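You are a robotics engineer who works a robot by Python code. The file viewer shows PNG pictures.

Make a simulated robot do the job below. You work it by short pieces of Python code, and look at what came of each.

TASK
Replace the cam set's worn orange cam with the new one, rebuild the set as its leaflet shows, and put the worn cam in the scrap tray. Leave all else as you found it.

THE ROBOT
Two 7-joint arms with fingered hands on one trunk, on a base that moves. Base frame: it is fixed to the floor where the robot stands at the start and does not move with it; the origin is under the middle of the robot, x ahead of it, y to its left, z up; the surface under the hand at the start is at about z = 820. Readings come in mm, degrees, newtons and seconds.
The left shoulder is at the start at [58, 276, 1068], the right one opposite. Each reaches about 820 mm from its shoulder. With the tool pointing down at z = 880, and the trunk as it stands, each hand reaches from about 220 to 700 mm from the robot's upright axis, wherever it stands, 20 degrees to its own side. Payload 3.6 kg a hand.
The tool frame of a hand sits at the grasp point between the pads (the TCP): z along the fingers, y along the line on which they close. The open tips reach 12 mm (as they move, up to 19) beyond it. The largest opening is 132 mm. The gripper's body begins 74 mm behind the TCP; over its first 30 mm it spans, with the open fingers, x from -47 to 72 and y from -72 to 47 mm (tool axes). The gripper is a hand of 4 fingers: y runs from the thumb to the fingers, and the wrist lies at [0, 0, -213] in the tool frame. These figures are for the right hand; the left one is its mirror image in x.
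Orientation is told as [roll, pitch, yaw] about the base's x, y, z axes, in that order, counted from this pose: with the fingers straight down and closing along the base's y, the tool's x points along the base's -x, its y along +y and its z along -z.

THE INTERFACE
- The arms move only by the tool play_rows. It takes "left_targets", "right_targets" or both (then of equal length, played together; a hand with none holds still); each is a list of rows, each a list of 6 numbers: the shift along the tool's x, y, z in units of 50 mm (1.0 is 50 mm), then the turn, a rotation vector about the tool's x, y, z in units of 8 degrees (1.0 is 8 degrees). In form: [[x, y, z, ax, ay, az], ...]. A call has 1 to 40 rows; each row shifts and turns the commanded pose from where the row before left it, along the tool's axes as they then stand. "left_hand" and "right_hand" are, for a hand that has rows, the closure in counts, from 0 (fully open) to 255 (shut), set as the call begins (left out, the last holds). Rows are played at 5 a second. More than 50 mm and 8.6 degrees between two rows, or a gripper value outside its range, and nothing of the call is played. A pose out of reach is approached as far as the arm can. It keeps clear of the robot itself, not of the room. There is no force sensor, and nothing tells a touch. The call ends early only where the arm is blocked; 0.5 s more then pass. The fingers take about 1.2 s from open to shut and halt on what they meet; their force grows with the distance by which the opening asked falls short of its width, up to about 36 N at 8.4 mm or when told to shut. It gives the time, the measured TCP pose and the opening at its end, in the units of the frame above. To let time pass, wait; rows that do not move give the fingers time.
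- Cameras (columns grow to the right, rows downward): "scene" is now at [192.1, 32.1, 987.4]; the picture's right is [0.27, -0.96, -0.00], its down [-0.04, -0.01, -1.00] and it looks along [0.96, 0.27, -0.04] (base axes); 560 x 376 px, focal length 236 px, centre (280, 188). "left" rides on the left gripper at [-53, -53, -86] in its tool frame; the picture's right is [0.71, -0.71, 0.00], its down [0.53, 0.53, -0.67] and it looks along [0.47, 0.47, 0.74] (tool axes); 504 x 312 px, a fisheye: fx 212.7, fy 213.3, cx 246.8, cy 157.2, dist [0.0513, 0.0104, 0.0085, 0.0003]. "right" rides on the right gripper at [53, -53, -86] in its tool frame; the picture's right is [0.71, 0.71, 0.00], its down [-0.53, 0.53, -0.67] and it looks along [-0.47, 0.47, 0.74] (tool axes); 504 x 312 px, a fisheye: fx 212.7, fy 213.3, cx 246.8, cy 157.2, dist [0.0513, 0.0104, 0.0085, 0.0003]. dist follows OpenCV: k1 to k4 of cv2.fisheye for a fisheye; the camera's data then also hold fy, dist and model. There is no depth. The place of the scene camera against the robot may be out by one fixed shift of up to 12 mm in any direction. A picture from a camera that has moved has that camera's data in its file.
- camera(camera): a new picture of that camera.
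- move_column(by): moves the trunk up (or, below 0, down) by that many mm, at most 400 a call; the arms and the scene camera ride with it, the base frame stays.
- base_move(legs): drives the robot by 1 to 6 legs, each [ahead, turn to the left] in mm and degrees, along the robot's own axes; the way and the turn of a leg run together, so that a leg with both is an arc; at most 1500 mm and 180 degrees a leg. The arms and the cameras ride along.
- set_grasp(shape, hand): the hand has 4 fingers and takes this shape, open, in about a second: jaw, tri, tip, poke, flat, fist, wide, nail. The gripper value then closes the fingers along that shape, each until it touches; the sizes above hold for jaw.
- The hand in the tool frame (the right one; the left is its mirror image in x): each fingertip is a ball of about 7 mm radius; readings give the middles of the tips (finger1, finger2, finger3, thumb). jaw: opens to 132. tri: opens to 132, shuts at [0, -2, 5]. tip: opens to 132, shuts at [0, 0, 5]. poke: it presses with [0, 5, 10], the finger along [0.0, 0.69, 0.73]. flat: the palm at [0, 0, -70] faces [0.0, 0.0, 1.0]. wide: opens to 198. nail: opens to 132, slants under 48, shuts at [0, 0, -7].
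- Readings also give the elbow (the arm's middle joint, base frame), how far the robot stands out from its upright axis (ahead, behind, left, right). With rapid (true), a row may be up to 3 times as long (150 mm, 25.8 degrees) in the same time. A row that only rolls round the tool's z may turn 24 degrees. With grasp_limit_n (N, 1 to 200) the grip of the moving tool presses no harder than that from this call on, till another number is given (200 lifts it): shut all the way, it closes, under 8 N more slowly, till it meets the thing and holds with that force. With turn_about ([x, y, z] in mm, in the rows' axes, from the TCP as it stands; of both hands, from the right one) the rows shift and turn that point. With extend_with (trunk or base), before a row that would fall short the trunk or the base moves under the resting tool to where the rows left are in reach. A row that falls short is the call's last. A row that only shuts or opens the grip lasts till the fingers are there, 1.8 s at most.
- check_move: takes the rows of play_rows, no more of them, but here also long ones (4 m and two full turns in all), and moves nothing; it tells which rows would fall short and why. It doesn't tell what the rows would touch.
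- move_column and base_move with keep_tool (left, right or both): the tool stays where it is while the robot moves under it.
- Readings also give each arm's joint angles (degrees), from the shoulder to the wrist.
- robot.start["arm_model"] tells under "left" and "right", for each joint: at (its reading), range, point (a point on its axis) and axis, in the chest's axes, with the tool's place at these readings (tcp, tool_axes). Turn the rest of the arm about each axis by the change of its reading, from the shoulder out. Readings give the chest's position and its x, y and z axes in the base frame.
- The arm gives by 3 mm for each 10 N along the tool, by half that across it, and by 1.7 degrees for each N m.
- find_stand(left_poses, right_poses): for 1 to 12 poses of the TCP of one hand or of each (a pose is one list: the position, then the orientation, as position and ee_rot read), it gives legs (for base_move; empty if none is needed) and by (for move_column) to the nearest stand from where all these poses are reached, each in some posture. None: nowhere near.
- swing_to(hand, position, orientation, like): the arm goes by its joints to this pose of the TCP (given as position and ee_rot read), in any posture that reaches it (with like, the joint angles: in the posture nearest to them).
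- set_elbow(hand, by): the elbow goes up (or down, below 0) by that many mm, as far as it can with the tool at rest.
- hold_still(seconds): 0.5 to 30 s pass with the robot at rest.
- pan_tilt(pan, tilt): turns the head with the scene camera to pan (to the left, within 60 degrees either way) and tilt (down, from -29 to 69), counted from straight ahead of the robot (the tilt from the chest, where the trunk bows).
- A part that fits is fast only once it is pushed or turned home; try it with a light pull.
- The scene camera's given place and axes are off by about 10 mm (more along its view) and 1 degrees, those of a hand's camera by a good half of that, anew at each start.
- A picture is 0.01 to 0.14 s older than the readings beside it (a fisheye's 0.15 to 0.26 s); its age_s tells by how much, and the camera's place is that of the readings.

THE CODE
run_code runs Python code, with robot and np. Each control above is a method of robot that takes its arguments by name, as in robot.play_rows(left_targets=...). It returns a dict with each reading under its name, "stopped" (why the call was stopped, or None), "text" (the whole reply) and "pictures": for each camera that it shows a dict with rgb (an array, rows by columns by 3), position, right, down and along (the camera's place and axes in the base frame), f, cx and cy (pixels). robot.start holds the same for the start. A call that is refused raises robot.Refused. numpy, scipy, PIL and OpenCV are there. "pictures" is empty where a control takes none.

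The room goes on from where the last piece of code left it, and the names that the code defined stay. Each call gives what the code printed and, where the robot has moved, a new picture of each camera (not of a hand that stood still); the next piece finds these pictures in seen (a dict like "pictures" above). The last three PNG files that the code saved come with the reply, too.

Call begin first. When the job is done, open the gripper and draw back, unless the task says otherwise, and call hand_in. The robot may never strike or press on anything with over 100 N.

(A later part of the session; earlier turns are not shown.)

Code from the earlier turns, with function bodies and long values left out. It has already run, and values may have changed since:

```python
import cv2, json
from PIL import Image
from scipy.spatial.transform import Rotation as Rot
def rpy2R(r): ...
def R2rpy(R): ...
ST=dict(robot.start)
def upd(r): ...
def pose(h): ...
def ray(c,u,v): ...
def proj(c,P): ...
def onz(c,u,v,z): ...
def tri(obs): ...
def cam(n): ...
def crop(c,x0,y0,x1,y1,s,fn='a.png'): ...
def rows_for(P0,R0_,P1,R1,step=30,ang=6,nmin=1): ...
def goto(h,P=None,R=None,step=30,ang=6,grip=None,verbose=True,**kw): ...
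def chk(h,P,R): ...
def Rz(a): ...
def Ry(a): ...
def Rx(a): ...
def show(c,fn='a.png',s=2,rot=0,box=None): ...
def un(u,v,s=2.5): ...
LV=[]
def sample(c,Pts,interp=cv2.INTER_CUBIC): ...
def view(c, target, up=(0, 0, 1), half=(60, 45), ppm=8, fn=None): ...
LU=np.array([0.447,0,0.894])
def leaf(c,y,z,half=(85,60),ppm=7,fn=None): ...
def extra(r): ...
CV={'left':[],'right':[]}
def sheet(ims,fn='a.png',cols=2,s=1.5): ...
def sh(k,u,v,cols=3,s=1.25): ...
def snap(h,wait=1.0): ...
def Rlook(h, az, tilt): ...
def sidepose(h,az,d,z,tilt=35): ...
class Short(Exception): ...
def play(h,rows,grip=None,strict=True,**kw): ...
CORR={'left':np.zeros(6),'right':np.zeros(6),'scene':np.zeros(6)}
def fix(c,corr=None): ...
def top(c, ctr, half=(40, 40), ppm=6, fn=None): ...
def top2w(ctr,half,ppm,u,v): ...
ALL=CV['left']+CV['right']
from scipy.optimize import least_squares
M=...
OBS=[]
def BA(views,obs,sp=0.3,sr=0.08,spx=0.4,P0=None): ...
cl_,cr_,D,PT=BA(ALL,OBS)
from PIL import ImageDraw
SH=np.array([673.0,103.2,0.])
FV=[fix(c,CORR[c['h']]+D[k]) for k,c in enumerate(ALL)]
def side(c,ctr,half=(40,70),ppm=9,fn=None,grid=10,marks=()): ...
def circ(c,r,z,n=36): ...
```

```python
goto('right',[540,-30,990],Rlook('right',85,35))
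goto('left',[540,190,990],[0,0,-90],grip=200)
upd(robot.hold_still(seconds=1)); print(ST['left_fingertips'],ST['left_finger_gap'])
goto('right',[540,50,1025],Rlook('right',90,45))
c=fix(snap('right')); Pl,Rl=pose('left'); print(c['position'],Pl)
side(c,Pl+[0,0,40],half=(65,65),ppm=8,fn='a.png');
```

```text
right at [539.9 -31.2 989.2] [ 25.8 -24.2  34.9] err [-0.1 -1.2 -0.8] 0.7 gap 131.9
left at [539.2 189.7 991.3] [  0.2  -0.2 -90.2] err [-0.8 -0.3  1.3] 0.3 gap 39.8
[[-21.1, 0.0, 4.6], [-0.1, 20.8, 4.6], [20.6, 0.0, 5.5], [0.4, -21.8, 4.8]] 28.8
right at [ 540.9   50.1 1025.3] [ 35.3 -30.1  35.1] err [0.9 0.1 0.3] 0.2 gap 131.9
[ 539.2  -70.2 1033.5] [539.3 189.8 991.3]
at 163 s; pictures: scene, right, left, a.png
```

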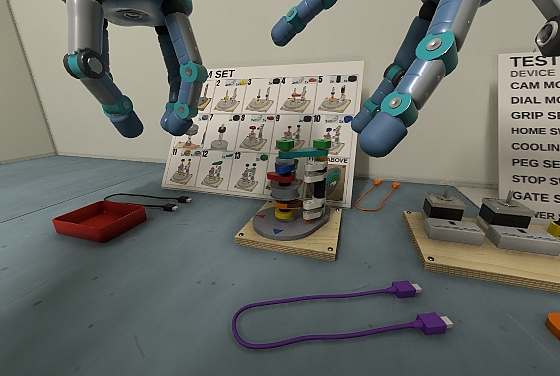

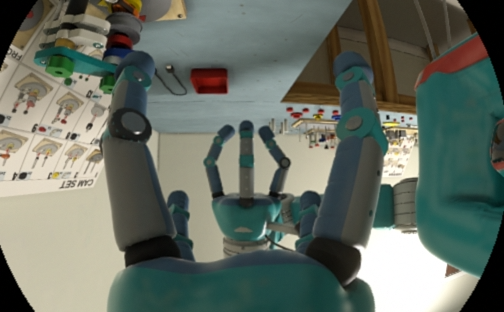

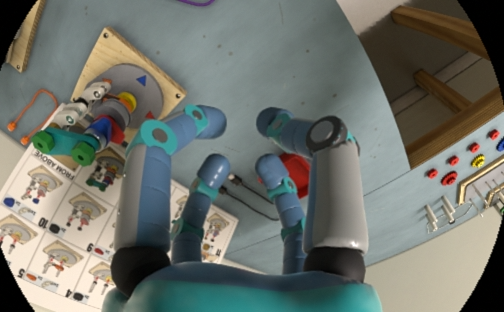

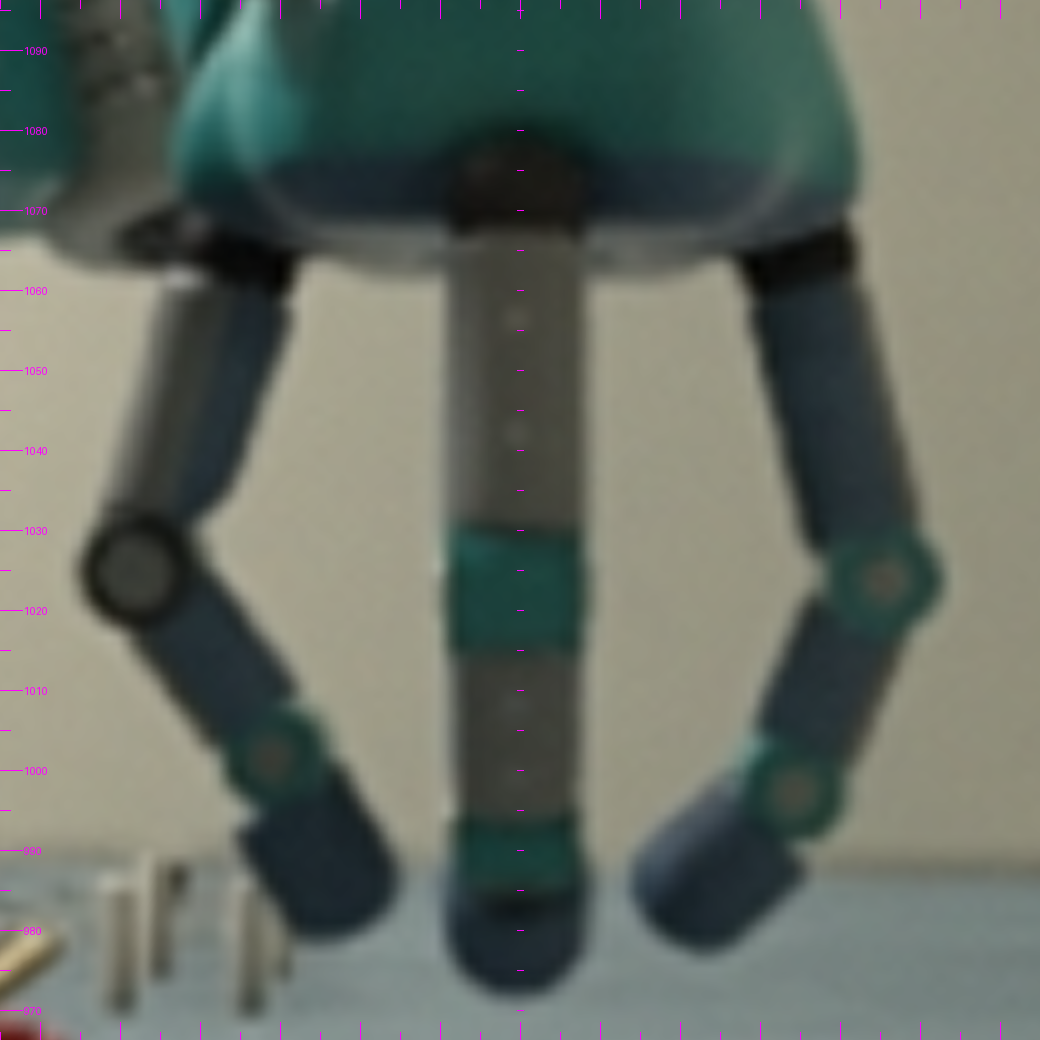

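```python
def settle(h=None,t=0.6):
    for i in range(6):
        a=[pose(k)[0] for k in('left','right')]; upd(robot.hold_still(seconds=t if i==0 else 0.5))
        if max(np.linalg.norm(pose(k)[0]-p) for k,p in zip(('left','right'),a))<0.15: break
def fine(h,P,R=None,step=25,tol=0.3,it=3,**kw):
    if R is None: R=pose(h)[1]
    R=rpy2R(R) if np.ndim(R)==1 else R
    P=np.array(P,float)
    for i in range(it):
        goto(h,P,R,step=step,verbose=False,**kw); kw={}; settle(h)
        P1,R1=pose(h); ea=np.degrees(Rot.from_matrix(R1.T@R).magnitude())
        if np.linalg.norm(P1-P)<tol and ea<0.25: break
    print(h,'fine',P1,R2rpy(R1),'err',np.round(P1-P,1),round(ea,2),'gap',ST[h+'_finger_gap'],'it',i+1)
def rel(h,d=(0,0,0),yaw=0,step=5,ang=6,grip=None,wait=True,**kw):
    P,R=pose(h); r=play(h,rows_for(P,R,P+np.array(d,float),Rz(yaw)@R,step,ang),grip,**kw)
    if wait: settle(h)
    print(h,'rel ->',pose(h)[0],np.round(ST[h+'_ee_rot'],1),'gap',ST[h+'_finger_gap']); return r
def g2c(gap): return int(round(255*(1-gap/132.)))
def tips(h='left'):
    P,R=pose(h); return np.array(ST[h+'_fingertips'])@R.T+P
NB=np.array([697.9,56.2,0]); PC=np.array([721.3,54.6,0])
goto('right',[545,-20,990],Rlook('right',50,35))
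goto('right',*sidepose('right',42,150,945,38))
goto('left',[640,120,1010],[0,0,-107],grip=g2c(42))
fine('left',NB+[0,0,985],[0,0,-107])
def both(ctr,zl=None,half=(45,35),ppm=8,fn='a.png',tophalf=None,marks=()):
    cr=fix(snap('right',0)); cl=fix(snap('left',0))
    a=side(cr,ctr,half=half,ppm=ppm,marks=marks)
    b=top(cl,[ctr[0],ctr[1],zl if zl else ctr[2]],half=tophalf or half,ppm=ppm)
    sheet([a,b],fn=fn,s=1); return cr,cl
cr,cl=both(NB+[0,0,960],952)
```

```text
right at [544.7 -19.5 989.3] [ 26.3 -23.8  -0.9] err [-0.3  0.5 -0.7] 0.3 gap 131.9
right at [561.4   1.1 944.7] [ 29.1 -26.   -9.4] err [-0.1 -1.7 -0.3] 0.5 gap 132.0
left at [ 639.8  121.5 1009.1] [  -0.2    0.  -106.8] err [-0.2  1.5 -0.9] 0.3 gap 42.5
left fine [697.8  55.1 985.2] [  -0.2    0.3 -106.6] err [-0.1 -1.1  0.2] 0.54 gap 42.5 it 3
at 172 s; pictures: scene, right, left, a.png
```

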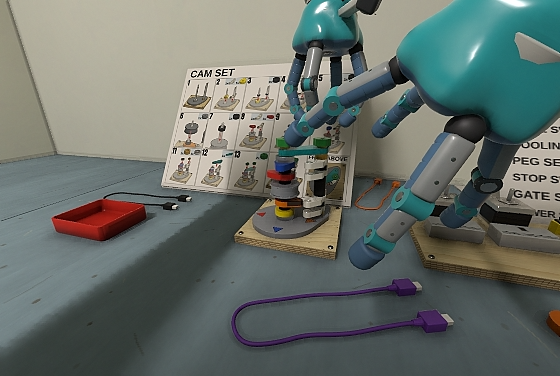

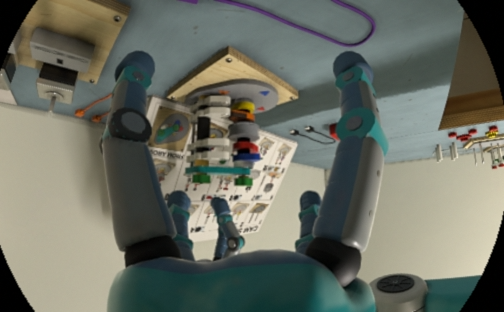

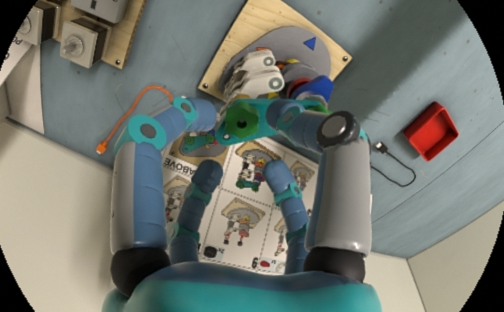

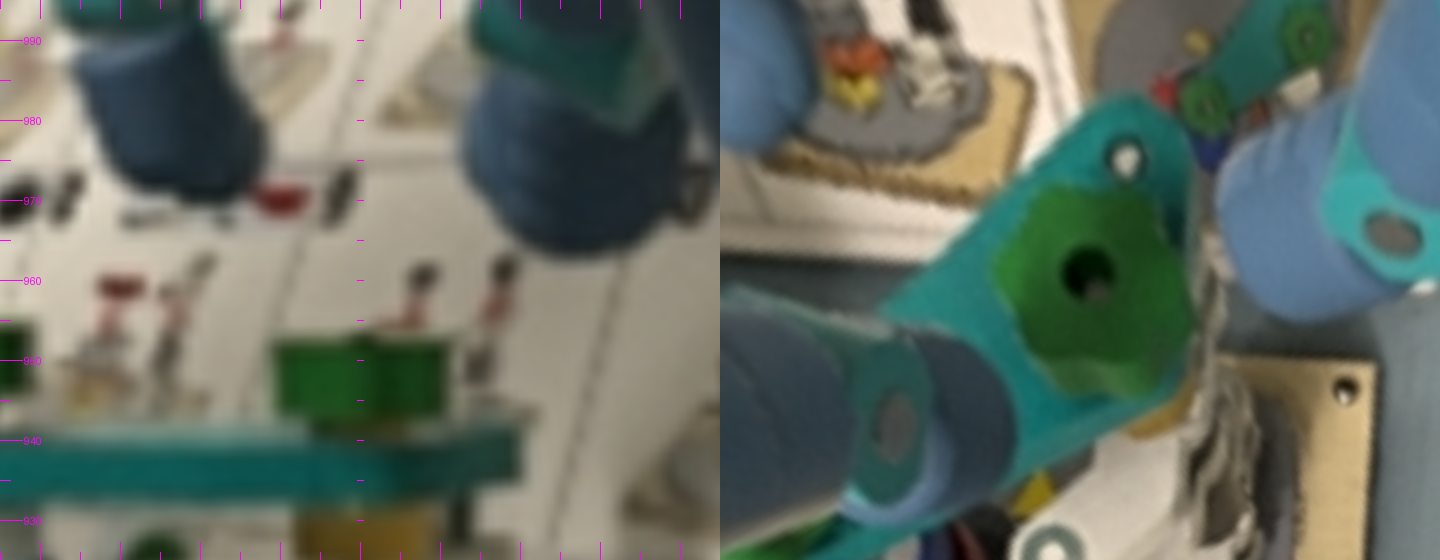

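```python
upd(robot.set_grasp(shape='wide',hand='right'))
def gray(im): return cv2.cvtColor(im,cv2.COLOR_RGB2GRAY).astype(np.float32)
def match(img,tpl):
    r=cv2.matchTemplate(img,tpl,cv2.TM_CCOEFF_NORMED); _,m,_,(x,y)=cv2.minMaxLoc(r); dx=dy=0
    if 0<x<r.shape[1]-1: dx=(r[y,x-1]-r[y,x+1])/(2*(r[y,x-1]-2*m+r[y,x+1]))
    if 0<y<r.shape[0]-1: dy=(r[y-1,x]-r[y+1,x])/(2*(r[y-1,x]-2*m+r[y+1,x]))
    return x+dx-(r.shape[1]-1)/2,y+dy-(r.shape[0]-1)/2,m
settle()
c=fix(snap('left',0)); T=top(c,NB+[0,0,952],(13,13),6).astype(np.float32)
P0,Rr=pose('left'); cmd=np.zeros(3)
for d in [(0,0,0),(0,1,0),(0,1,0),(0,1,0),(0,-1,0),(0,-1,0),(0,-1,0),(0,.3,0),(0,.3,0),(0,-.6,0),(1,0,0),(1,0,0),(-1,0,0),(-1,0,0),(0,0,-2),(0,0,2),(0,0,0)]:
    cmd+=d; play('left',[list(Rr.T@np.array(d)/50)+[0,0,0]]); settle()
    c=fix(snap('left',0)); dx,dy,m=match(top(c,NB+[0,0,952],(18,18),6).astype(np.float32),T)
    print(cmd,'read',pose('left')[0]-P0,ST['left_ee_rot'],'seen shift x,y',np.round([-dy/6,-dx/6],2).tolist(),round(m,2))
```

```text
[0. 0. 0.] read [0. 0. 0.] [-0.2, 0.3, -106.6] seen shift x,y [-0.029999999329447746, -0.019999999552965164] 1.0
[0. 1. 0.] read [-0.7  1.3  0.3] [-0.2, 0.3, -106.6] seen shift x,y [1.1100000143051147, 1.2300000190734863] 0.99
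[0. 2. 0.] read [-0.3  3.1 -0.2] [-0.2, 0.3, -106.6] seen shift x,y [0.41999998688697815, 1.0800000429153442] 0.97
[0. 3. 0.] read [-1.1  3.6  0.5] [-0.2, 0.3, -106.6] seen shift x,y [-0.3400000035762787, 0.14000000059604645] 0.95
[0. 2. 0.] read [-0.5  2.2  1.8] [-0.2, 0.3, -106.6] seen shift x,y [-0.20000000298023224, 0.05999999865889549] 0.96
[0. 1. 0.] read [ 0.2  2.4 -0.6] [-0.2, 0.3, -106.6] seen shift x,y [1.7400000095367432, 0.30000001192092896] 0.99
[0. 0. 0.] read [ 0.2  2.5 -0.6] [-0.2, 0.3, -106.6] seen shift x,y [1.7999999523162842, 0.3400000035762787] 0.99
[0.  0.3 0. ] read [ 0.2  2.4 -0.6] [-0.2, 0.3, -106.6] seen shift x,y [1.6799999475479126, 0.3400000035762787] 0.99
[0.  0.6 0. ] read [-1.7  1.3  0.6] [-0.2, 0.3, -106.6] seen shift x,y [0.6700000166893005, -0.6700000166893005] 0.99
[0. 0. 0.] read [-1.7  1.2  0.6] [-0.2, 0.3, -106.6] seen shift x,y [0.6000000238418579, -0.75] 0.99
[1. 0. 0.] read [ 0.5 -0.3  0.2] [-0.2, 0.3, -106.6] seen shift x,y [1.090000033378601, -0.5799999833106995] 0.99
[2. 0. 0.] read [ 1.2  0.4 -0.2] [-0.2, 0.3, -106.6] seen shift x,y [1.190000057220459, -0.6299999952316284] 0.98
[1. 0. 0.] read [1.8 1.3 0.3] [-0.2, 0.3, -106.5] seen shift x,y [1.3200000524520874, 0.5] 0.99
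[0. 0. 0.] read [-0.1  0.3  0.7] [-0.2, 0.3, -106.5] seen shift x,y [0.9800000190734863, -0.41999998688697815] 0.99
[ 0.  0. -2.] read [-0.8  0.6 -0.7] [-0.2, 0.3, -106.6] seen shift x,y [-1.3700000047683716, -0.6200000047683716] 0.99
[0. 0. 0.] read [-0.3  1.5  0. ] [-0.2, 0.3, -106.6] seen shift x,y [1.149999976158142, 0.9399999976158142] 0.99
[0. 0. 0.] read [-0.4  1.4 -0.1] [-0.2, 0.3, -106.6] seen shift x,y [1.1799999475479126, 0.9100000262260437] 0.99
at 195 s; pictures: scene, right
```

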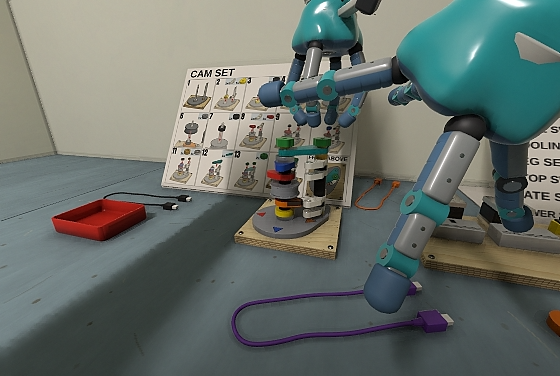

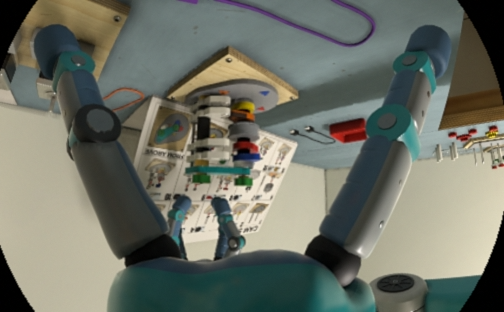

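```python
c0_=fix(snap('left',0)); T=top(c0_,NB+[0,0,952],(11,11),6).astype(np.float32); T2=top(c0_,[625,40,832],(14,14),6).astype(np.float32)
P0,Rr=pose('left'); cmd=np.zeros(3)
for d in [(0,1,0),(0,1,0),(0,-1,0),(0,-1,0),(0,.3,0),(0,.3,0),(0,-.6,0),(1,0,0),(1,0,0),(-1,0,0),(-1,0,0),(0,0,20),(0,0,-20),(-30,20,0),(30,-20,0)]:
    cmd+=d; play('left',[list(Rr.T@np.array(d)/50)+[0,0,0]]); settle()
    cc=fix(snap('left',0)); c=dict(c0_); c['rgb']=cc['rgb']; c['position']=c0_['position']+cmd
    dx,dy,m=match(top(c,NB+[0,0,952],(16,16),6).astype(np.float32),T)
    dx2,dy2,m2=match(top(c,[625,40,832],(19,19),6).astype(np.float32),T2)
    print(cmd,'read-cmd',pose('left')[0]-P0-cmd,'cam',cc['position']-c['position'],'nut %.2f %.2f (%.2f) board %.2f %.2f (%.2f)'%(-dy/6,-dx/6,m,-dy2/6,-dx2/6,m2))
```

```text
[0. 1. 0.] read-cmd [ 0.1 -0.9  0. ] cam [ 0.1 -1.  -0. ] nut -0.04 1.00 (1.00) board -0.00 0.99 (1.00)
[0. 2. 0.] read-cmd [0.6 0.  1. ] cam [-0.9 -0.4  1.5] nut 0.25 0.21 (0.97) board 1.04 0.23 (1.00)
[0. 1. 0.] read-cmd [ 0.3 -1.6  0.6] cam [-1.2 -1.6  1. ] nut 0.31 0.45 (0.99) board 0.38 0.41 (1.00)
[0. 0. 0.] read-cmd [-1.6 -1.7 -1.7] cam [-2.2 -2.4  0.5] nut 0.78 1.29 (0.97) board -0.64 1.22 (1.00)
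[0.  0.3 0. ] read-cmd [-1.6 -2.  -1.7] cam [-2.2 -2.7  0.5] nut 0.71 1.54 (0.97) board -0.66 1.52 (1.00)
[0.  0.6 0. ] read-cmd [ 0.7 -1.9  0.4] cam [-1.1 -1.4  1. ] nut -0.13 0.89 (0.99) board -0.32 1.16 (1.00)
[0. 0. 0.] read-cmd [-0.7 -1.6 -0.4] cam [-1.  -2.6  0.2] nut -0.27 1.57 (0.97) board -0.85 1.47 (1.00)
[1. 0. 0.] read-cmd [ 0.2 -2.1 -0.4] cam [-0.4 -1.9  0.8] nut -0.30 1.42 (0.97) board 0.14 1.46 (1.00)
[2. 0. 0.] read-cmd [-0.5 -1.8  0.5] cam [-0.2 -1.7  2.6] nut -0.27 1.39 (0.95) board 1.14 1.47 (1.00)
[1. 0. 0.] read-cmd [ 1.  -1.6 -0.6] cam [-0.6 -2.   0.1] nut -0.07 1.10 (0.98) board 0.33 1.14 (1.00)
[0. 0. 0.] read-cmd [ 0.4 -1.5 -0.1] cam [-0.7 -1.2  1. ] nut -0.48 1.36 (0.98) board -0.85 1.48 (1.00)
[ 0.  0. 20.] read-cmd [-0.3 -0.5  1. ] cam [-0.6 -2.   0.8] nut 0.22 1.17 (0.85) board -0.17 1.14 (1.00)
[0. 0. 0.] read-cmd [-0.7 -2.4  0.8] cam [-1.3 -2.8  1.1] nut -0.02 0.71 (0.98) board -0.46 0.88 (1.00)
[-30.  20.   0.] read-cmd [-1.  -1.6  2. ] cam [-2.  -2.9  2.3] nut -0.04 5.00 (0.59) board -3.84 5.00 (0.68)
[0. 0. 0.] read-cmd [ 0.6 -3.3  3.5] cam [-1.5 -2.8  3.3] nut -1.38 1.05 (0.95) board -1.03 1.81 (1.00)
at 217 s; pictures: scene
```

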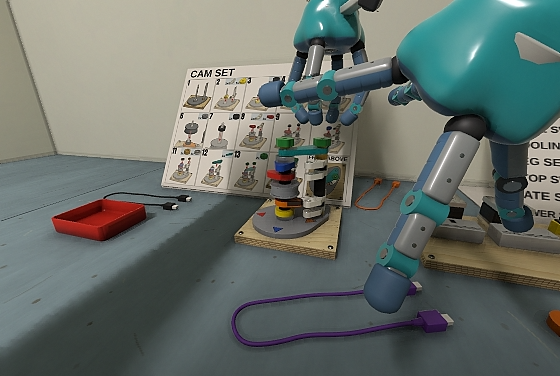

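```python
import time; t0=time.time()
# mask of the hand itself, jaw open
def handmask():
    m=np.zeros((312,504),np.uint8)
    cv2.fillPoly(m,[np.array([(100,40),(156,40),(160,185),(195,185),(198,255),(292,255),(294,185),(325,185),(328,40),(384,40),(394,130),(388,312),(95,312),(80,140)])],1)
    yy,xx=np.mgrid[:312,:504]; m[np.hypot(xx-246.8,yy-157.2)>250]=1
    return m
HM=handmask()
def patch(c,P,ex,ey,half,ppm,mask=None):
    s=(np.arange(int(round(2*half*ppm)))+.5)/ppm-half
    G=P+s[None,:,None]*ex+s[:,None,None]*ey; uv=proj(c,G).astype(np.float32); H,W=c['rgb'].shape[:2]
    if uv.min()<1 or uv[...,0].max()>W-2 or uv[...,1].max()>H-2: return None
    if mask is not None and mask[uv[::3,::3,1].astype(int),uv[::3,::3,0].astype(int)].any(): return None
    return cv2.remap(c['rgb'],uv[...,0],uv[...,1],cv2.INTER_CUBIC).astype(np.float32)
def res(c,P,ex,ey):
    a=proj(c,np.array([P,P+ex,P+ey])); return np.linalg.svd(a[1:]-a[0])[1][1]
def track(c,F,search=3,mask=None,thr=0.8,minres=0.35):
    P,ex,ey,half,ppm,T=F['P'],F['ex'],F['ey'],F['half'],F['ppm'],F['T']
    d=P-c['position']
    if d@c['along']<0.3*np.linalg.norm(d) or res(c,P,ex,ey)<minres: return None
    if mask is not None and patch(c,P,ex,ey,half,0.5,mask) is None: return None
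    im=patch(c,P,ex,ey,half+search,ppm)
    if im is None: return None
    dx,dy,m=match(im,T)
    if m<thr or max(abs(dx),abs(dy))>=search*ppm-0.6: return None
    return proj(c,P+(dx*ex+dy*ey)/ppm),m
def makeF(views,P,ex,ey,half=10,ppm=2,minstd=12):
    best=None
    for c in views:
        d=P-c['position']
        if d@c['along']<0.3*np.linalg.norm(d): continue
        T=patch(c,P,ex,ey,half,ppm,HM)
        if T is None: continue
        r=res(c,P,ex,ey)
        if best is None or r>best[0]: best=(r,T)
    if best is None: return None
    g=cv2.GaussianBlur(best[1].mean(2),(0,0),1); gy,gx=np.gradient(g); ev=np.linalg.eigvalsh([[np.mean(gx*gx),np.mean(gx*gy)],[np.mean(gx*gy),np.mean(gy*gy)]])
    if np.sqrt(ev[0])<minstd/10: return None
    return dict(P=np.array(P,float),ex=ex,ey=ey,half=half,ppm=ppm,T=best[1],q=np.sqrt(ev[0]))
LVf=[fix(c) for c in LV]
ey=-LU; ex=np.array([0,-1.,0]); pts=[]
for y in np.arange(25,410,35):
    for z in np.arange(835,1060,30):
        F=makeF(LVf,np.array([792+0.5*(z-815),y,z]),ex,ey,12,1.5,25)
        if F is None: continue
        o=[(c,track(c,F,20,HM,0.8)) for c in LVf]; o=[(c,*t[0]) for c,t in o if t]
        if len(o)>=3:
            P,e=tri(o)
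            if np.abs(e).max()<1.5: pts.append(P)
pts=np.array(pts); print(len(pts),time.time()-t0)
A=np.c_[np.ones(len(pts)),pts[:,1]-200,pts[:,2]-900]; co=least_squares(lambda k:A@k-pts[:,0],[835,0,.5],loss='soft_l1').x; print(np.round(co,4).tolist(),np.median(np.abs(A@co-pts[:,0])))
```

```text
25 1.8411719799041748
[828.6244, 0.0628, 0.5806] 0.30499626201071806
at 217 s; pictures: none, as the robot has not moved
```

```python
from scipy.sparse import lil_matrix
t0=time.time()
VW=ALL+LV; VF=FV+LVf
lx=np.array([-0.0628,-1,0]); lx/=np.linalg.norm(lx); ln=np.array([1,-0.0628,-0.5806]); ln/=np.linalg.norm(ln); ly=np.cross(ln,lx)
print(np.round(ly,3).tolist())
FE={}
for y in np.arange(20,410,27):
    for z in np.arange(832,1075,24):
        F=makeF(LVf+FV[4:6],np.array([828.62+0.0628*(y-200)+0.5806*(z-900),y,z]),lx,ly,11,2,25)
        if F: FE['L%d_%d'%(y,z)]=F
hx=np.array([0,-1.,0]); hy=np.array([-1.,0,0])
for n,k in dict(aB=5,aR=1,aY=1,sBL=1,sBR=3,sFL=5,sFR=5).items():
    FE[n]=makeF([FV[k]],PT[n],hx,hy,9 if n[0]=='a' else 10,2.5,1)
# bench: cables and speckles
for x in np.arange(420,790,25):
    for y in np.arange(-120,460,25):
        if 600<x<770 and -10<y<190: continue
        if x>570 and y<-30: continue
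        F=makeF(FV[:6]+FV[9:15],np.array([x,y,820.]),hx,hy,11,1.5,7)
        if F: FE['T%d_%d'%(x,y)]=F
print(len(FE),time.time()-t0)
def trackall(VF,FE,search=3):
    obs=[]
    for n,F in FE.items():
        o=[(k,n,track(c,F,search,HM,0.85)) for k,c in enumerate(VF)]; o=[(k,n,t[0]) for k,n,t in o if t]
        if len(o)>=3:
            P,e=tri([(VF[k],*uv) for k,_,uv in o])
            if np.median(np.abs(e))<0.8 and np.linalg.norm(P-F['P'])<5: obs+=o
    return obs
OB2=trackall(VF,FE); print(len(OB2),len({o[1] for o in OB2}),sum(n[0]=='T' for n in {o[1] for o in OB2}),time.time()-t0)
print(np.bincount([o[0] for o in OB2]))
```

```text
[-0.5, 0.031, -0.865]
153 2.263836145401001
Traceback (most recent call last):
  File "code32", line 31, in <module>
    OB2=trackall(VF,FE); print(len(OB2),len({o[1] for o in OB2}),sum(n[0]=='T' for n in {o[1] for o in OB2}),time.time()-t0)
  File "code32", line 26, in trackall
    o=[(k,n,track(c,F,search,HM,0.85)) for k,c in enumerate(VF)]; o=[(k,n,t[0]) for k,n,t in o if t]
            ~~~~~^^^^^^^^^^^^^^^^^^^^
  File "code31", line 19, in track
    P,ex,ey,half,ppm,T=F['P'],F['ex'],F['ey'],F['half'],F['ppm'],F['T']
                       ~^^^^^
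TypeError: 'NoneType' object is not subscriptable
at 217 s; pictures: none, as the robot has not moved
```

```python
def jac_view(c,k6,P):
    f0=proj(fix(c,k6),P); Jc=np.zeros((len(P),2,6)); Jp=np.zeros((len(P),2,3)); cf=fix(c,k6)
    for j in range(6):
        e=np.zeros(6); e[j]=1e-3; Jc[:,:,j]=(proj(fix(c,k6+e),P)-f0)/1e-3
    for j in range(3):
        e=np.zeros(3); e[j]=1e-3; Jp[:,:,j]=(proj(cf,P+e)-f0)/1e-3
    return f0,Jc,Jp
def BA2(views,obs,X0,sp=0.6,sr=0.15,spx=0.25,its=8):
    names=sorted({o[1] for o in obs}); ni={n:i for i,n in enumerate(names)}; nv=len(views)
    X=np.array([X0[n] for n in names]); x=np.r_[CORR['left'],CORR['right'],np.zeros(6*nv),X.ravel()]; N=len(x); o0=12+6*nv
    pri=np.r_[[6,6,6,1,1,1]*2,[sp,sp,sp,sr,sr,sr]*nv,[20]*X.size]; xp=np.r_[np.zeros(o0),X.ravel()]
    by=[[o for o in obs if o[0]==k] for k in range(nv)]
    for it in range(its):
        H=np.diag(1/pri**2); g=(x-xp)/pri**2; rr=[]
        for k,c in enumerate(views):
            if not by[k]: rr.append(0); continue
            idx=np.array([ni[o[1]] for o in by[k]]); UV=np.array([o[2] for o in by[k]]); h0=0 if c['h']=='left' else 6
            f0,Jc,Jp=jac_view(c,x[h0:h0+6]+x[12+6*k:18+6*k],x[o0:].reshape(-1,3)[idx]); r=f0-UV; rr.append(round(float(np.median(np.linalg.norm(r,axis=1))),2))
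            for i in range(len(idx)):
                w=1/spx**2/(1+(r[i]@r[i])/(2*spx)**2) if it>1 else 1/spx**2/np.sqrt(1+(r[i]@r[i])/(2*spx)**2)
                cols=np.r_[h0:h0+6,12+6*k:18+6*k,o0+3*idx[i]:o0+3*idx[i]+3]; J=np.c_[Jc[i],Jc[i],Jp[i]]
                H[np.ix_(cols,cols)]+=w*J.T@J; g[cols]+=w*J.T@r[i]
        x=x-np.linalg.solve(H,g)
    sd=np.sqrt(np.diag(np.linalg.inv(H)))
    print('left',np.round(x[:6],2).tolist(),'right',np.round(x[6:12],2).tolist()); print('sd',np.round(sd[:12],2).tolist()); print('med',rr)
    D=x[12:o0].reshape(nv,6); print('pose noise',np.round(D.std(0),2).tolist())
    return x[:6],x[6:12],D,dict(zip(names,x[o0:].reshape(-1,3)))
man=[o for o in OBS if o[1] in('nA','nB','pC')]
X0={n:F['P'] for n,F in FE.items()}; X0.update({n:PT[n] for n in('nA','nB','pC')})
cl_,cr_,D,PT2=BA2(VW,OB2+man,X0)
for n in PT: print(n,PT2.get(n),PT[n])
print('table z',np.percentile([p[2] for n,p in PT2.items() if n[0]=='T'],[10,25,50,75,90]))
```

```text
Traceback (most recent call last):
  File "code33", line 30, in <module>
    X0={n:F['P'] for n,F in FE.items()}; X0.update({n:PT[n] for n in('nA','nB','pC')})
          ~^^^^^
TypeError: 'NoneType' object is not subscriptable
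at 217 s; pictures: none, as the robot has not moved
```

```python
print([n for n,F in FE.items() if F is None])
for n in [n for n,F in FE.items() if F is None]:
    ks=[k for k,m in enumerate(M) if n in m and k not in(6,7,8,15,16)]
    FE[n]=makeF([FV[k] for k in ks],PT[n],hx,hy,9,2.5,1)
FE={n:F for n,F in FE.items() if F}
OB2=trackall(VF,FE); print(len(OB2),len({o[1] for o in OB2}),sum(n[0]=='T' for n in {o[1] for o in OB2}))
print(np.bincount([o[0] for o in OB2]))
X0={n:F['P'] for n,F in FE.items()}; X0.update({n:PT[n] for n in('nA','nB','pC')})
cl_,cr_,D,PT2=BA2(VW,OB2+man,X0)
for n in PT: print(n,PT2.get(n),PT[n])
print('table z',np.percentile([p[2] for n,p in PT2.items() if n[0]=='T'],[10,25,50,75,90]))
```

```text
['sBL', 'sFR']
357 75 9
[ 8  8  6  8 10 11 14 13  5 18 12 14  7  7  9  4  5 30 11 11 17 16 22 28 18 14 31]
left [2.97, 0.92, -5.5, -0.32, -0.03, 0.4] right [1.15, 1.45, -10.7, 0.46, 0.38, 0.01]
sd [0.26, 0.55, 0.37, 0.07, 0.07, 0.06, 0.38, 0.63, 0.5, 0.09, 0.09, 0.09]
med [0.1, 0.07, 0.12, 0.13, 0.17, 0.09, 0.08, 0.11, 0.1, 0.1, 0.08, 0.06, 0.12, 0.11, 0.08, 0.06, 0.07, 0.08, 0.04, 0.06, 0.06, 0.06, 0.08, 0.08, 0.09, 0.05, 0.05]
pose noise [0.5, 0.35, 0.46, 0.06, 0.08, 0.06]
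aB [635.5 106.  840.4] [636.1 105.4 839.4]
aR [674.7 140.7 840.3] [675.  140.1 839.3]
aY [710.2 101.1 840.7] [710.1 100.9 839.4]
nA [672.9 103.5 957.4] [672.9 103.2 955.1]
nB [698.1  55.8 954.8] [697.9  56.2 952.2]
pC [721.8  54.3 942.2] [721.3  54.6 939.8]
sBL [748.7 147.2 833.2] [747.7 146.6 832. ]
sBR [740.5  26.3 832.9] [740.1  26.6 832.2]
sFL [627.6 155.7 832.6] [628.  154.5 832. ]
sFR [619.7  33.9 832.6] [620.3  34.4 832. ]
table z [820.3 820.7 821.5 823.8 824.3]
at 217 s; pictures: none, as the robot has not moved
```

```python
old=dict(CORR); CORR['left'],CORR['right']=cl_,cr_
VF=[fix(c,CORR[c['h']]+D[k]) for k,c in enumerate(VW)]; FV=VF[:17]; LVf=VF[17:]
PT=dict(PT2)
SH=np.array([672.9,103.4,0.]); NB=np.array([698.1,55.8,0]); PC=np.array([721.8,54.3,0])
# rebuild the map with the refined views, points on their planes
pl=np.array([p for n,p in PT2.items() if n[0]=='L']); A=np.c_[np.ones(len(pl)),pl[:,1]-200,pl[:,2]-900]; co=least_squares(lambda k:A@k-pl[:,0],[835,0,.5],loss='soft_l1',f_scale=.3).x; print(np.round(co,4).tolist(),np.median(np.abs(A@co-pl[:,0])))
FE={}
for y in np.arange(20,410,22):
    for z in np.arange(832,1075,20):
        F=makeF(LVf,np.array([co[0]+co[1]*(y-200)+co[2]*(z-900),y,z]),lx,ly,10,2,25)
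        if F: FE['L%d_%d'%(y,z)]=F
for n in('aB','aR','aY','sBL','sBR','sFL','sFR'):
    ks=[k for k,m in enumerate(M) if n in m and k not in(6,7,8,15,16)]
    FE[n]=makeF([FV[k] for k in ks],PT[n],hx,hy,9,2.5,1)
for n,p in PT2.items():
    if n[0]=='T': FE[n]=makeF(FV[:6]+FV[9:15],p,hx,hy,11,1.5,1)
FE={n:F for n,F in FE.items() if F}; print(len(FE))
MOUNT={}
for h in('left','right'):
    ts=[];Rs=[]
    for c in VW:
        if c['h']==h:
            Rc=np.c_[c['right'],c['down'],c['along']]; ts.append(c['R'].T@(c['position']-c['tcp'])); Rs.append(c['R'].T@Rc)
    print(h,np.median(ts,0),np.std(ts,0)); 
    sg=-1 if h=='left' else 1
    Rn=Rot.from_matrix(Rs).mean().as_matrix(); tn=np.array([sg*53.03,-53.03,-85.6]); k=CORR[h]
    MOUNT[h]=(tn+Rn@k[:3],Rn@Rot.from_rotvec(k[3:],degrees=True).as_matrix()); print(MOUNT[h][0])
def toolcam(c,h=None):
    t,Rm=MOUNT[h or c['h']]; d=dict(c); d['position']=t; d['right'],d['down'],d['along']=Rm.T; return d
def locate(c,verbose=False,search=3):
    raw=c; cf=fix(c); o=[(F['P'],track(cf,F,search,None,0.85)) for F in FE.values()]; o=[(P,t[0]) for P,t in o if t]
    k=CORR[c['h']]; d=np.zeros(6); sd=np.full(3,.6); r=np.zeros((1,2))
    if o:
        P=np.array([a for a,b in o]); UV=np.array([b for a,b in o]); pri=np.array([.6,.6,.6,.15,.15,.15])
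        for it in range(6):
            f0,Jc,_=jac_view(c,k+d,P); r=f0-UV; w=1/0.2**2/(1+(r**2).sum(1)/(0.4 if it>1 else 1.5)**2)
            H=np.einsum('n,nij,nik->jk',w,Jc,Jc)+np.diag(1/pri**2); d-=np.linalg.solve(H,np.einsum('n,nij,ni->j',w,Jc,r)+d/pri**2)
    cf=fix(c,k+d); t,Rm=MOUNT[c['h']]; Rt=np.c_[cf['right'],cf['down'],cf['along']]@Rm.T
    cf['vR']=Rt; cf['vP']=cf['position']-Rt@t; cf['n']=len(o)
    if verbose: print(c['h'],'seen TCP',np.round(cf['vP'],2).tolist(),np.round(R2rpy(Rt),2).tolist(),'read',c['tcp'],'n',len(o),'res %.2f'%np.median(np.linalg.norm(r,axis=1)))
    return cf
cl=locate(snap('left',0),True); cr=locate(snap('right',0),True)
tc=toolcam(cl); I=Image.fromarray(cl['rgb'][80:220,150:350]).resize((1200,840),Image.BICUBIC); dr=ImageDraw.Draw(I)
for p in np.array(ST['left_fingertips']):
    v=p-tc['position']; v/=np.linalg.norm(v); a=np.cross(v,[0,0,1]); a/=np.linalg.norm(a); b=np.cross(v,a)
    for t in np.linspace(0,6.28,40):
        u=(proj(tc,p+7*(a*np.cos(t)+b*np.sin(t)))-[150,80]+.5)*6; dr.ellipse([u[0]-1,u[1]-1,u[0]+1,u[1]+1],fill=(255,255,0))
I.save('a.png'); print(ST['left_fingertips'])
```

```text
[825.1241, 0.0619, 0.5782] 0.06996596774058617
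156
left [-54.  -53.2 -85.6] [0.9 0.6 1. ]
[-53.  -57.2 -90.3]
right [ 53.1 -53.  -85.9] [0.8 0.7 0.8]
[ 58.1 -56.5 -94.5]
left seen TCP [696.64, 54.28, 987.29] [-0.04, 0.14, -106.6] read [698.1  53.3 988.6] n 27 res 0.17
right seen TCP [560.17, 2.27, 945.97] [29.0, -26.21, -9.32] read [559.7   2.3 945.8] n 11 res 0.21
[[-28.7, 0.1, 5.2], [0.1, 27.3, 5.1], [27.9, -0.1, 4.6], [0.2, -27.8, 4.7]]
at 217 s; pictures: a.png
```

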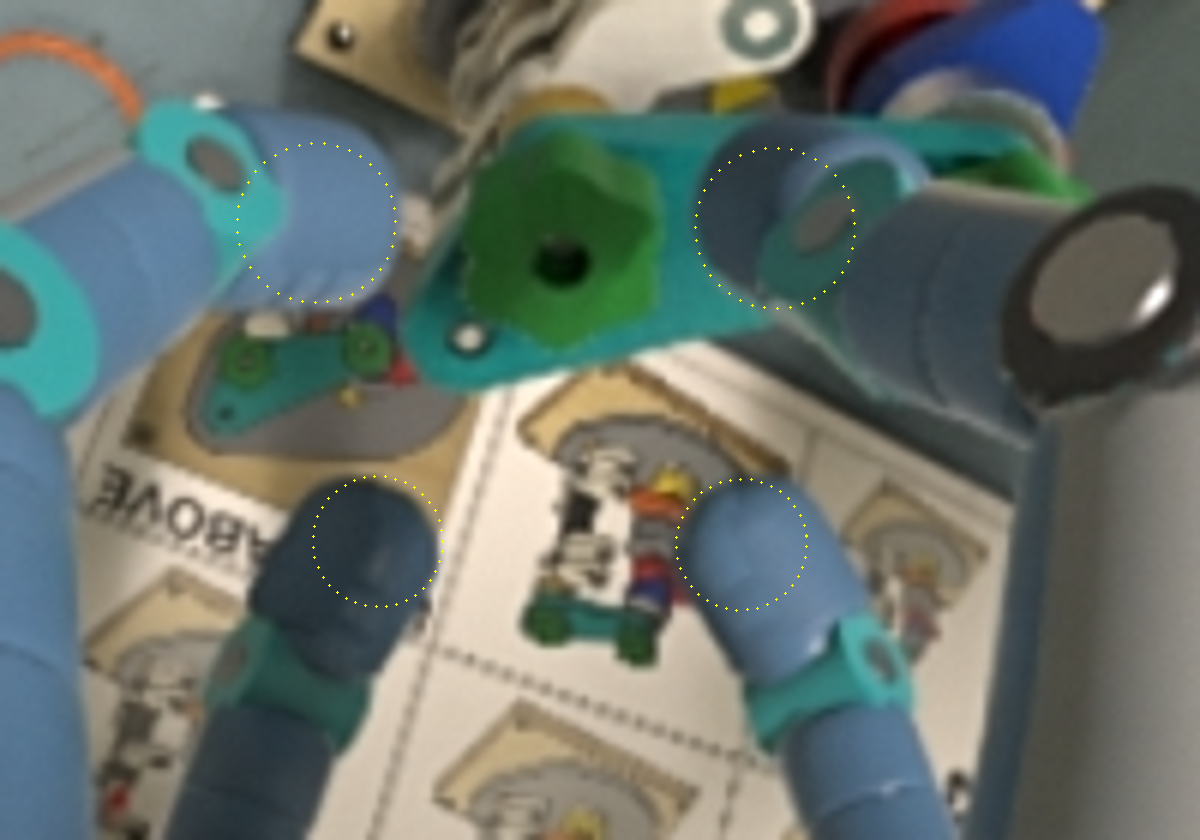

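```python
def vpose(h='left',verbose=False):
    c=locate(snap(h,0),verbose); return c
def vgo(h,P,R=None,step=10,tol=0.5,it=4,gain=1.0,quiet=False,**kw):
    P=np.array(P,float); c=vpose(h)
    R=c['vR'] if R is None else (rpy2R(R) if np.ndim(R)==1 else R)
    for i in range(it+1):
        e=P-c['vP']; ea=np.degrees(Rot.from_matrix(c['vR'].T@R).magnitude())
        if (np.linalg.norm(e[:2])<tol and abs(e[2])<tol*1.4 and ea<0.4) or i==it: break
        g=1.0 if np.linalg.norm(e)>3 else 0.7*gain
        play(h,rows_for(c['vP'],c['vR'],c['vP']+g*e,R,step,5),**kw); kw={}; settle(h); c=vpose(h)
    if not quiet: print(h,'vgo',np.round(c['vP'],1),np.round(R2rpy(c['vR']),1),'err',np.round(-e,1),'n',c['n'],'gap',ST[h+'_finger_gap'],'it',i)
    return c
def grip(h,counts,force=None,n=1):
    kw={} if force is None else dict(grasp_limit_n=force)
    play(h,[[0]*6]*n,grip=counts,**kw)
    for i in range(8):
        g=ST[h+'_finger_gap']; upd(robot.hold_still(seconds=0.5))
        if abs(ST[h+'_finger_gap']-g)<0.1: break
    print('gap',ST[h+'_finger_gap'],ST[h+'_fingertips'])
def both(ctr,zl=None,half=(45,35),ppm=8,fn='a.png',marks=(),tctr=None):
    cr=vpose('right'); cl=vpose('left')
    a=side(cr,ctr,half=half,ppm=ppm,marks=marks); t=ctr if tctr is None else tctr
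    b=top(cl,[t[0],t[1],zl if zl else ctr[2]],half=half,ppm=ppm).copy()
    cv2.drawMarker(b,(b.shape[1]//2,b.shape[0]//2),(255,0,255),cv2.MARKER_CROSS,14,1)
    sheet([a,b],fn=fn,s=1); print('left seen',np.round(cl['vP'],1),np.round(R2rpy(cl['vR']),1),cl['n'],'right n',cr['n']); return cr,cl
vgo('left',NB+[0,0,970],[0,0,-107],grip=g2c(36))
vgo('left',NB+[0,0,955.6],[0,0,-107],step=5)
grip('left',255,8)
cr,cl=both(NB+[0,0,955],954.8)
```

```text
left vgo [697.6  55.5 969.7] [  -0.    -0.1 -106.9] err [-0.5 -0.3 -0.3] n 19 gap 36.6 it 4
left vgo [698.1  56.5 955.5] [  -0.1   -0.1 -106.8] err [ 0.   0.7 -0.1] n 20 gap 36.7 it 4
gap 15.6 [[-15.2, -0.1, 4.3], [0.0, 12.1, 5.2], [10.9, -0.2, 4.9], [0.1, -14.5, 4.5]]
left seen [699.2  57.5 955.6] [  -0.2    0.  -107.3] 18 right n 12
at 235 s; pictures: scene, left, a.png
```

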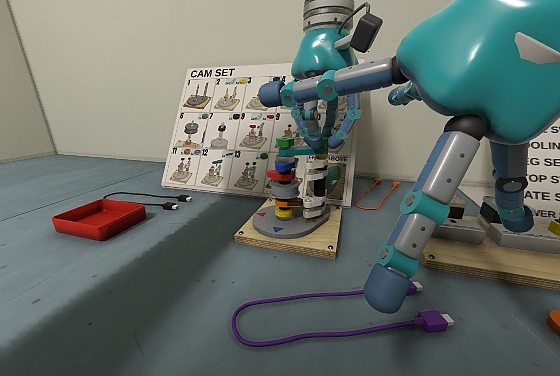

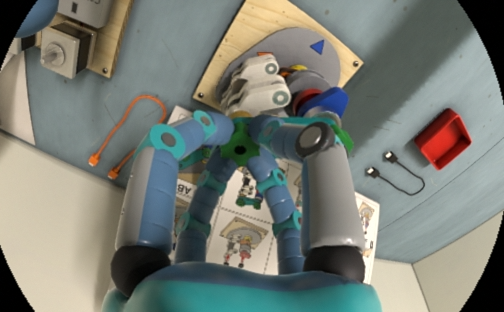

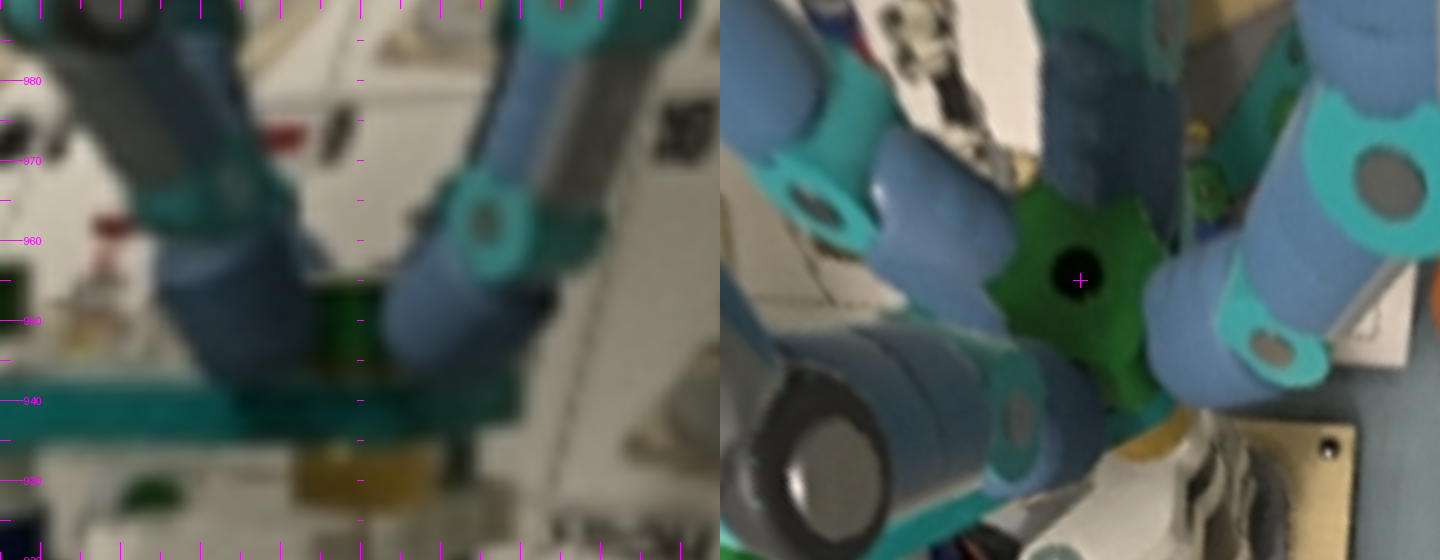

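```python
rel('left',(0,0,4),step=1)
print(ST['left_fingertips'])
cr,cl=both(NB+[0,0,955],954.8)
```

```text
left rel -> [699.7  57.  956.2] [  -0.3    0.1 -107.1] gap 15.0
[[-14.9, -0.2, 4.9], [0.0, 12.1, 5.2], [10.9, -0.2, 4.9], [0.1, -14.5, 4.5]]
left seen [699.3  57.4 956.5] [  -0.3    0.1 -107.2] 19 right n 12
at 237 s; pictures: scene, a.png
```

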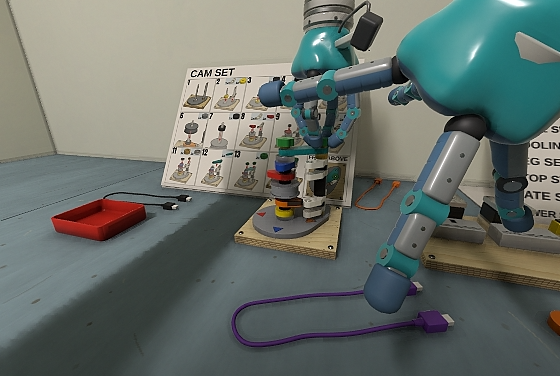

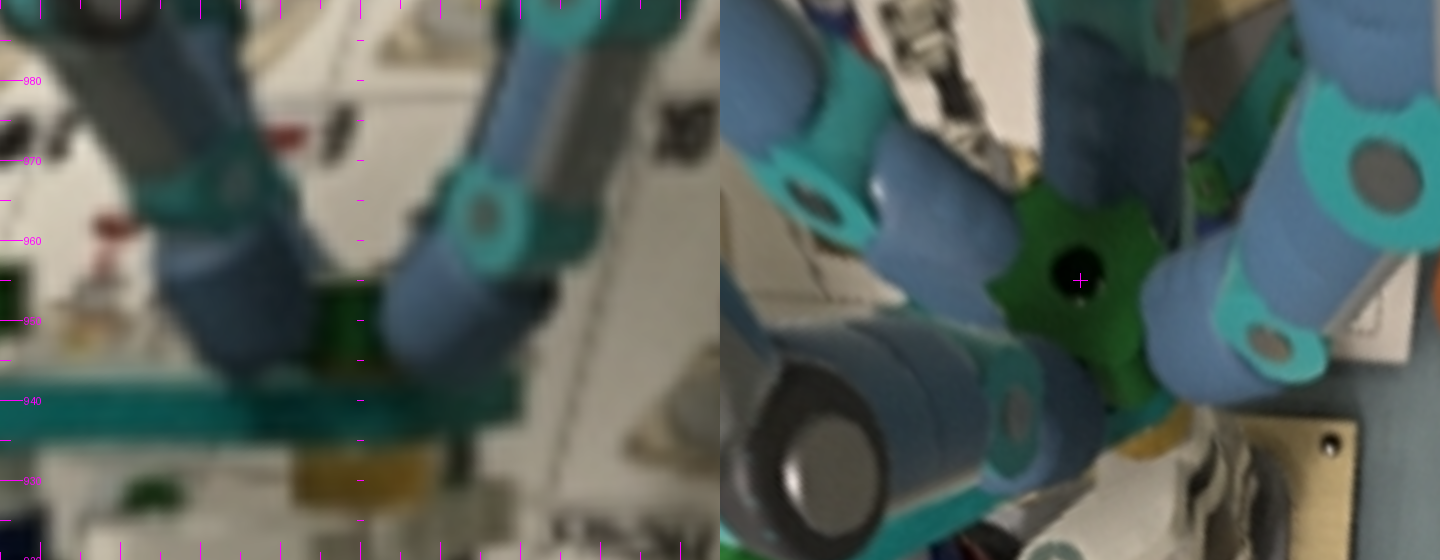

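```python
def spin(h,deg,dz=0,rate=8,**kw):
    n=int(np.ceil(abs(deg)/rate)); 
    # tool z points down: a turn to the left seen from above is negative about the tool's z
    r=play(h,[[0,0,-dz/n/50,0,0,-deg/n/8]]*n,**kw); settle(h); return r
play('left',[[0,0,2.5/50,0,0,0]])
spin('left',30,rate=4)
print(ST['left_fingertips'],ST['left_finger_gap'])
cr,cl=both(NB+[0,0,955],954.8)
```

```text
[[-15.8, -0.4, 4.1], [0.0, 12.1, 5.2], [9.5, -0.2, 5.4], [0.1, -14.5, 4.5]] 15.7
left seen [698.5  58.1 956.2] [ -0.1   0.6 -77.1] 29 right n 13
at 241 s; pictures: scene, left, a.png
```

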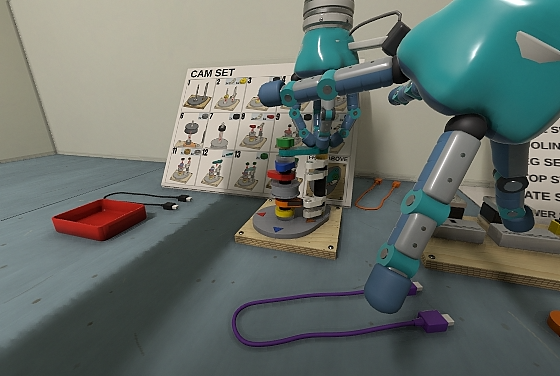

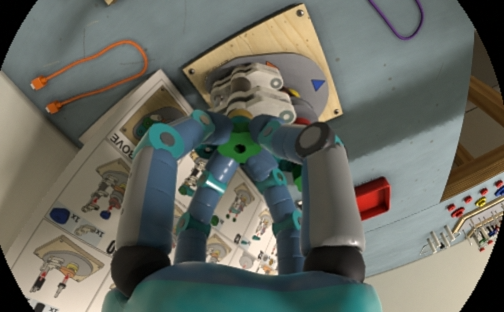

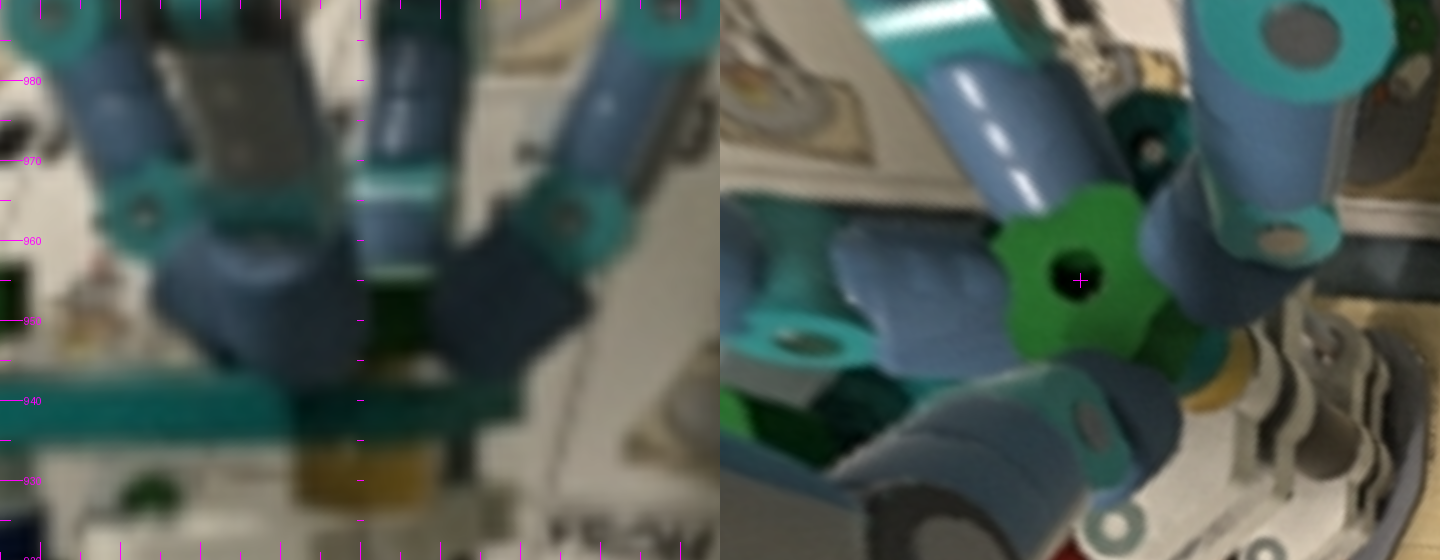

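```python
grip('left',g2c(38))
c=vgo('left',NB+[0,0,966],[0,0,-107],step=5)
def lobes(c,ctr,z):
    im=top(c,[ctr[0],ctr[1],z],(16,16),8).astype(np.float32); g=(im[...,1]>1.35*im[...,0])&(im[...,1]>1.5*im[...,2])
    return im.astype(np.uint8)
cr=vpose('right')
sheet([top(FV[2],NB+[0,0,954.8],(20,20),10),top(c,NB+[0,0,954.8],(20,20),10),side(FV[15],NB+[0,0,950],(20,20),10),side(cr,NB+[0,0,950],(20,20),10)],cols=4,s=1)
```

```text
gap 37.9 [[-25.9, 0.1, 5.4], [0.3, 25.4, 5.4], [26.4, 0.4, 5.3], [0.1, -24.5, 5.0]]
left vgo [698.7  56.  966.6] [  -0.2   -0.2 -106.7] err [0.6 0.2 0.6] n 23 gap 37.9 it 4
at 252 s; pictures: scene, left, a.png
```

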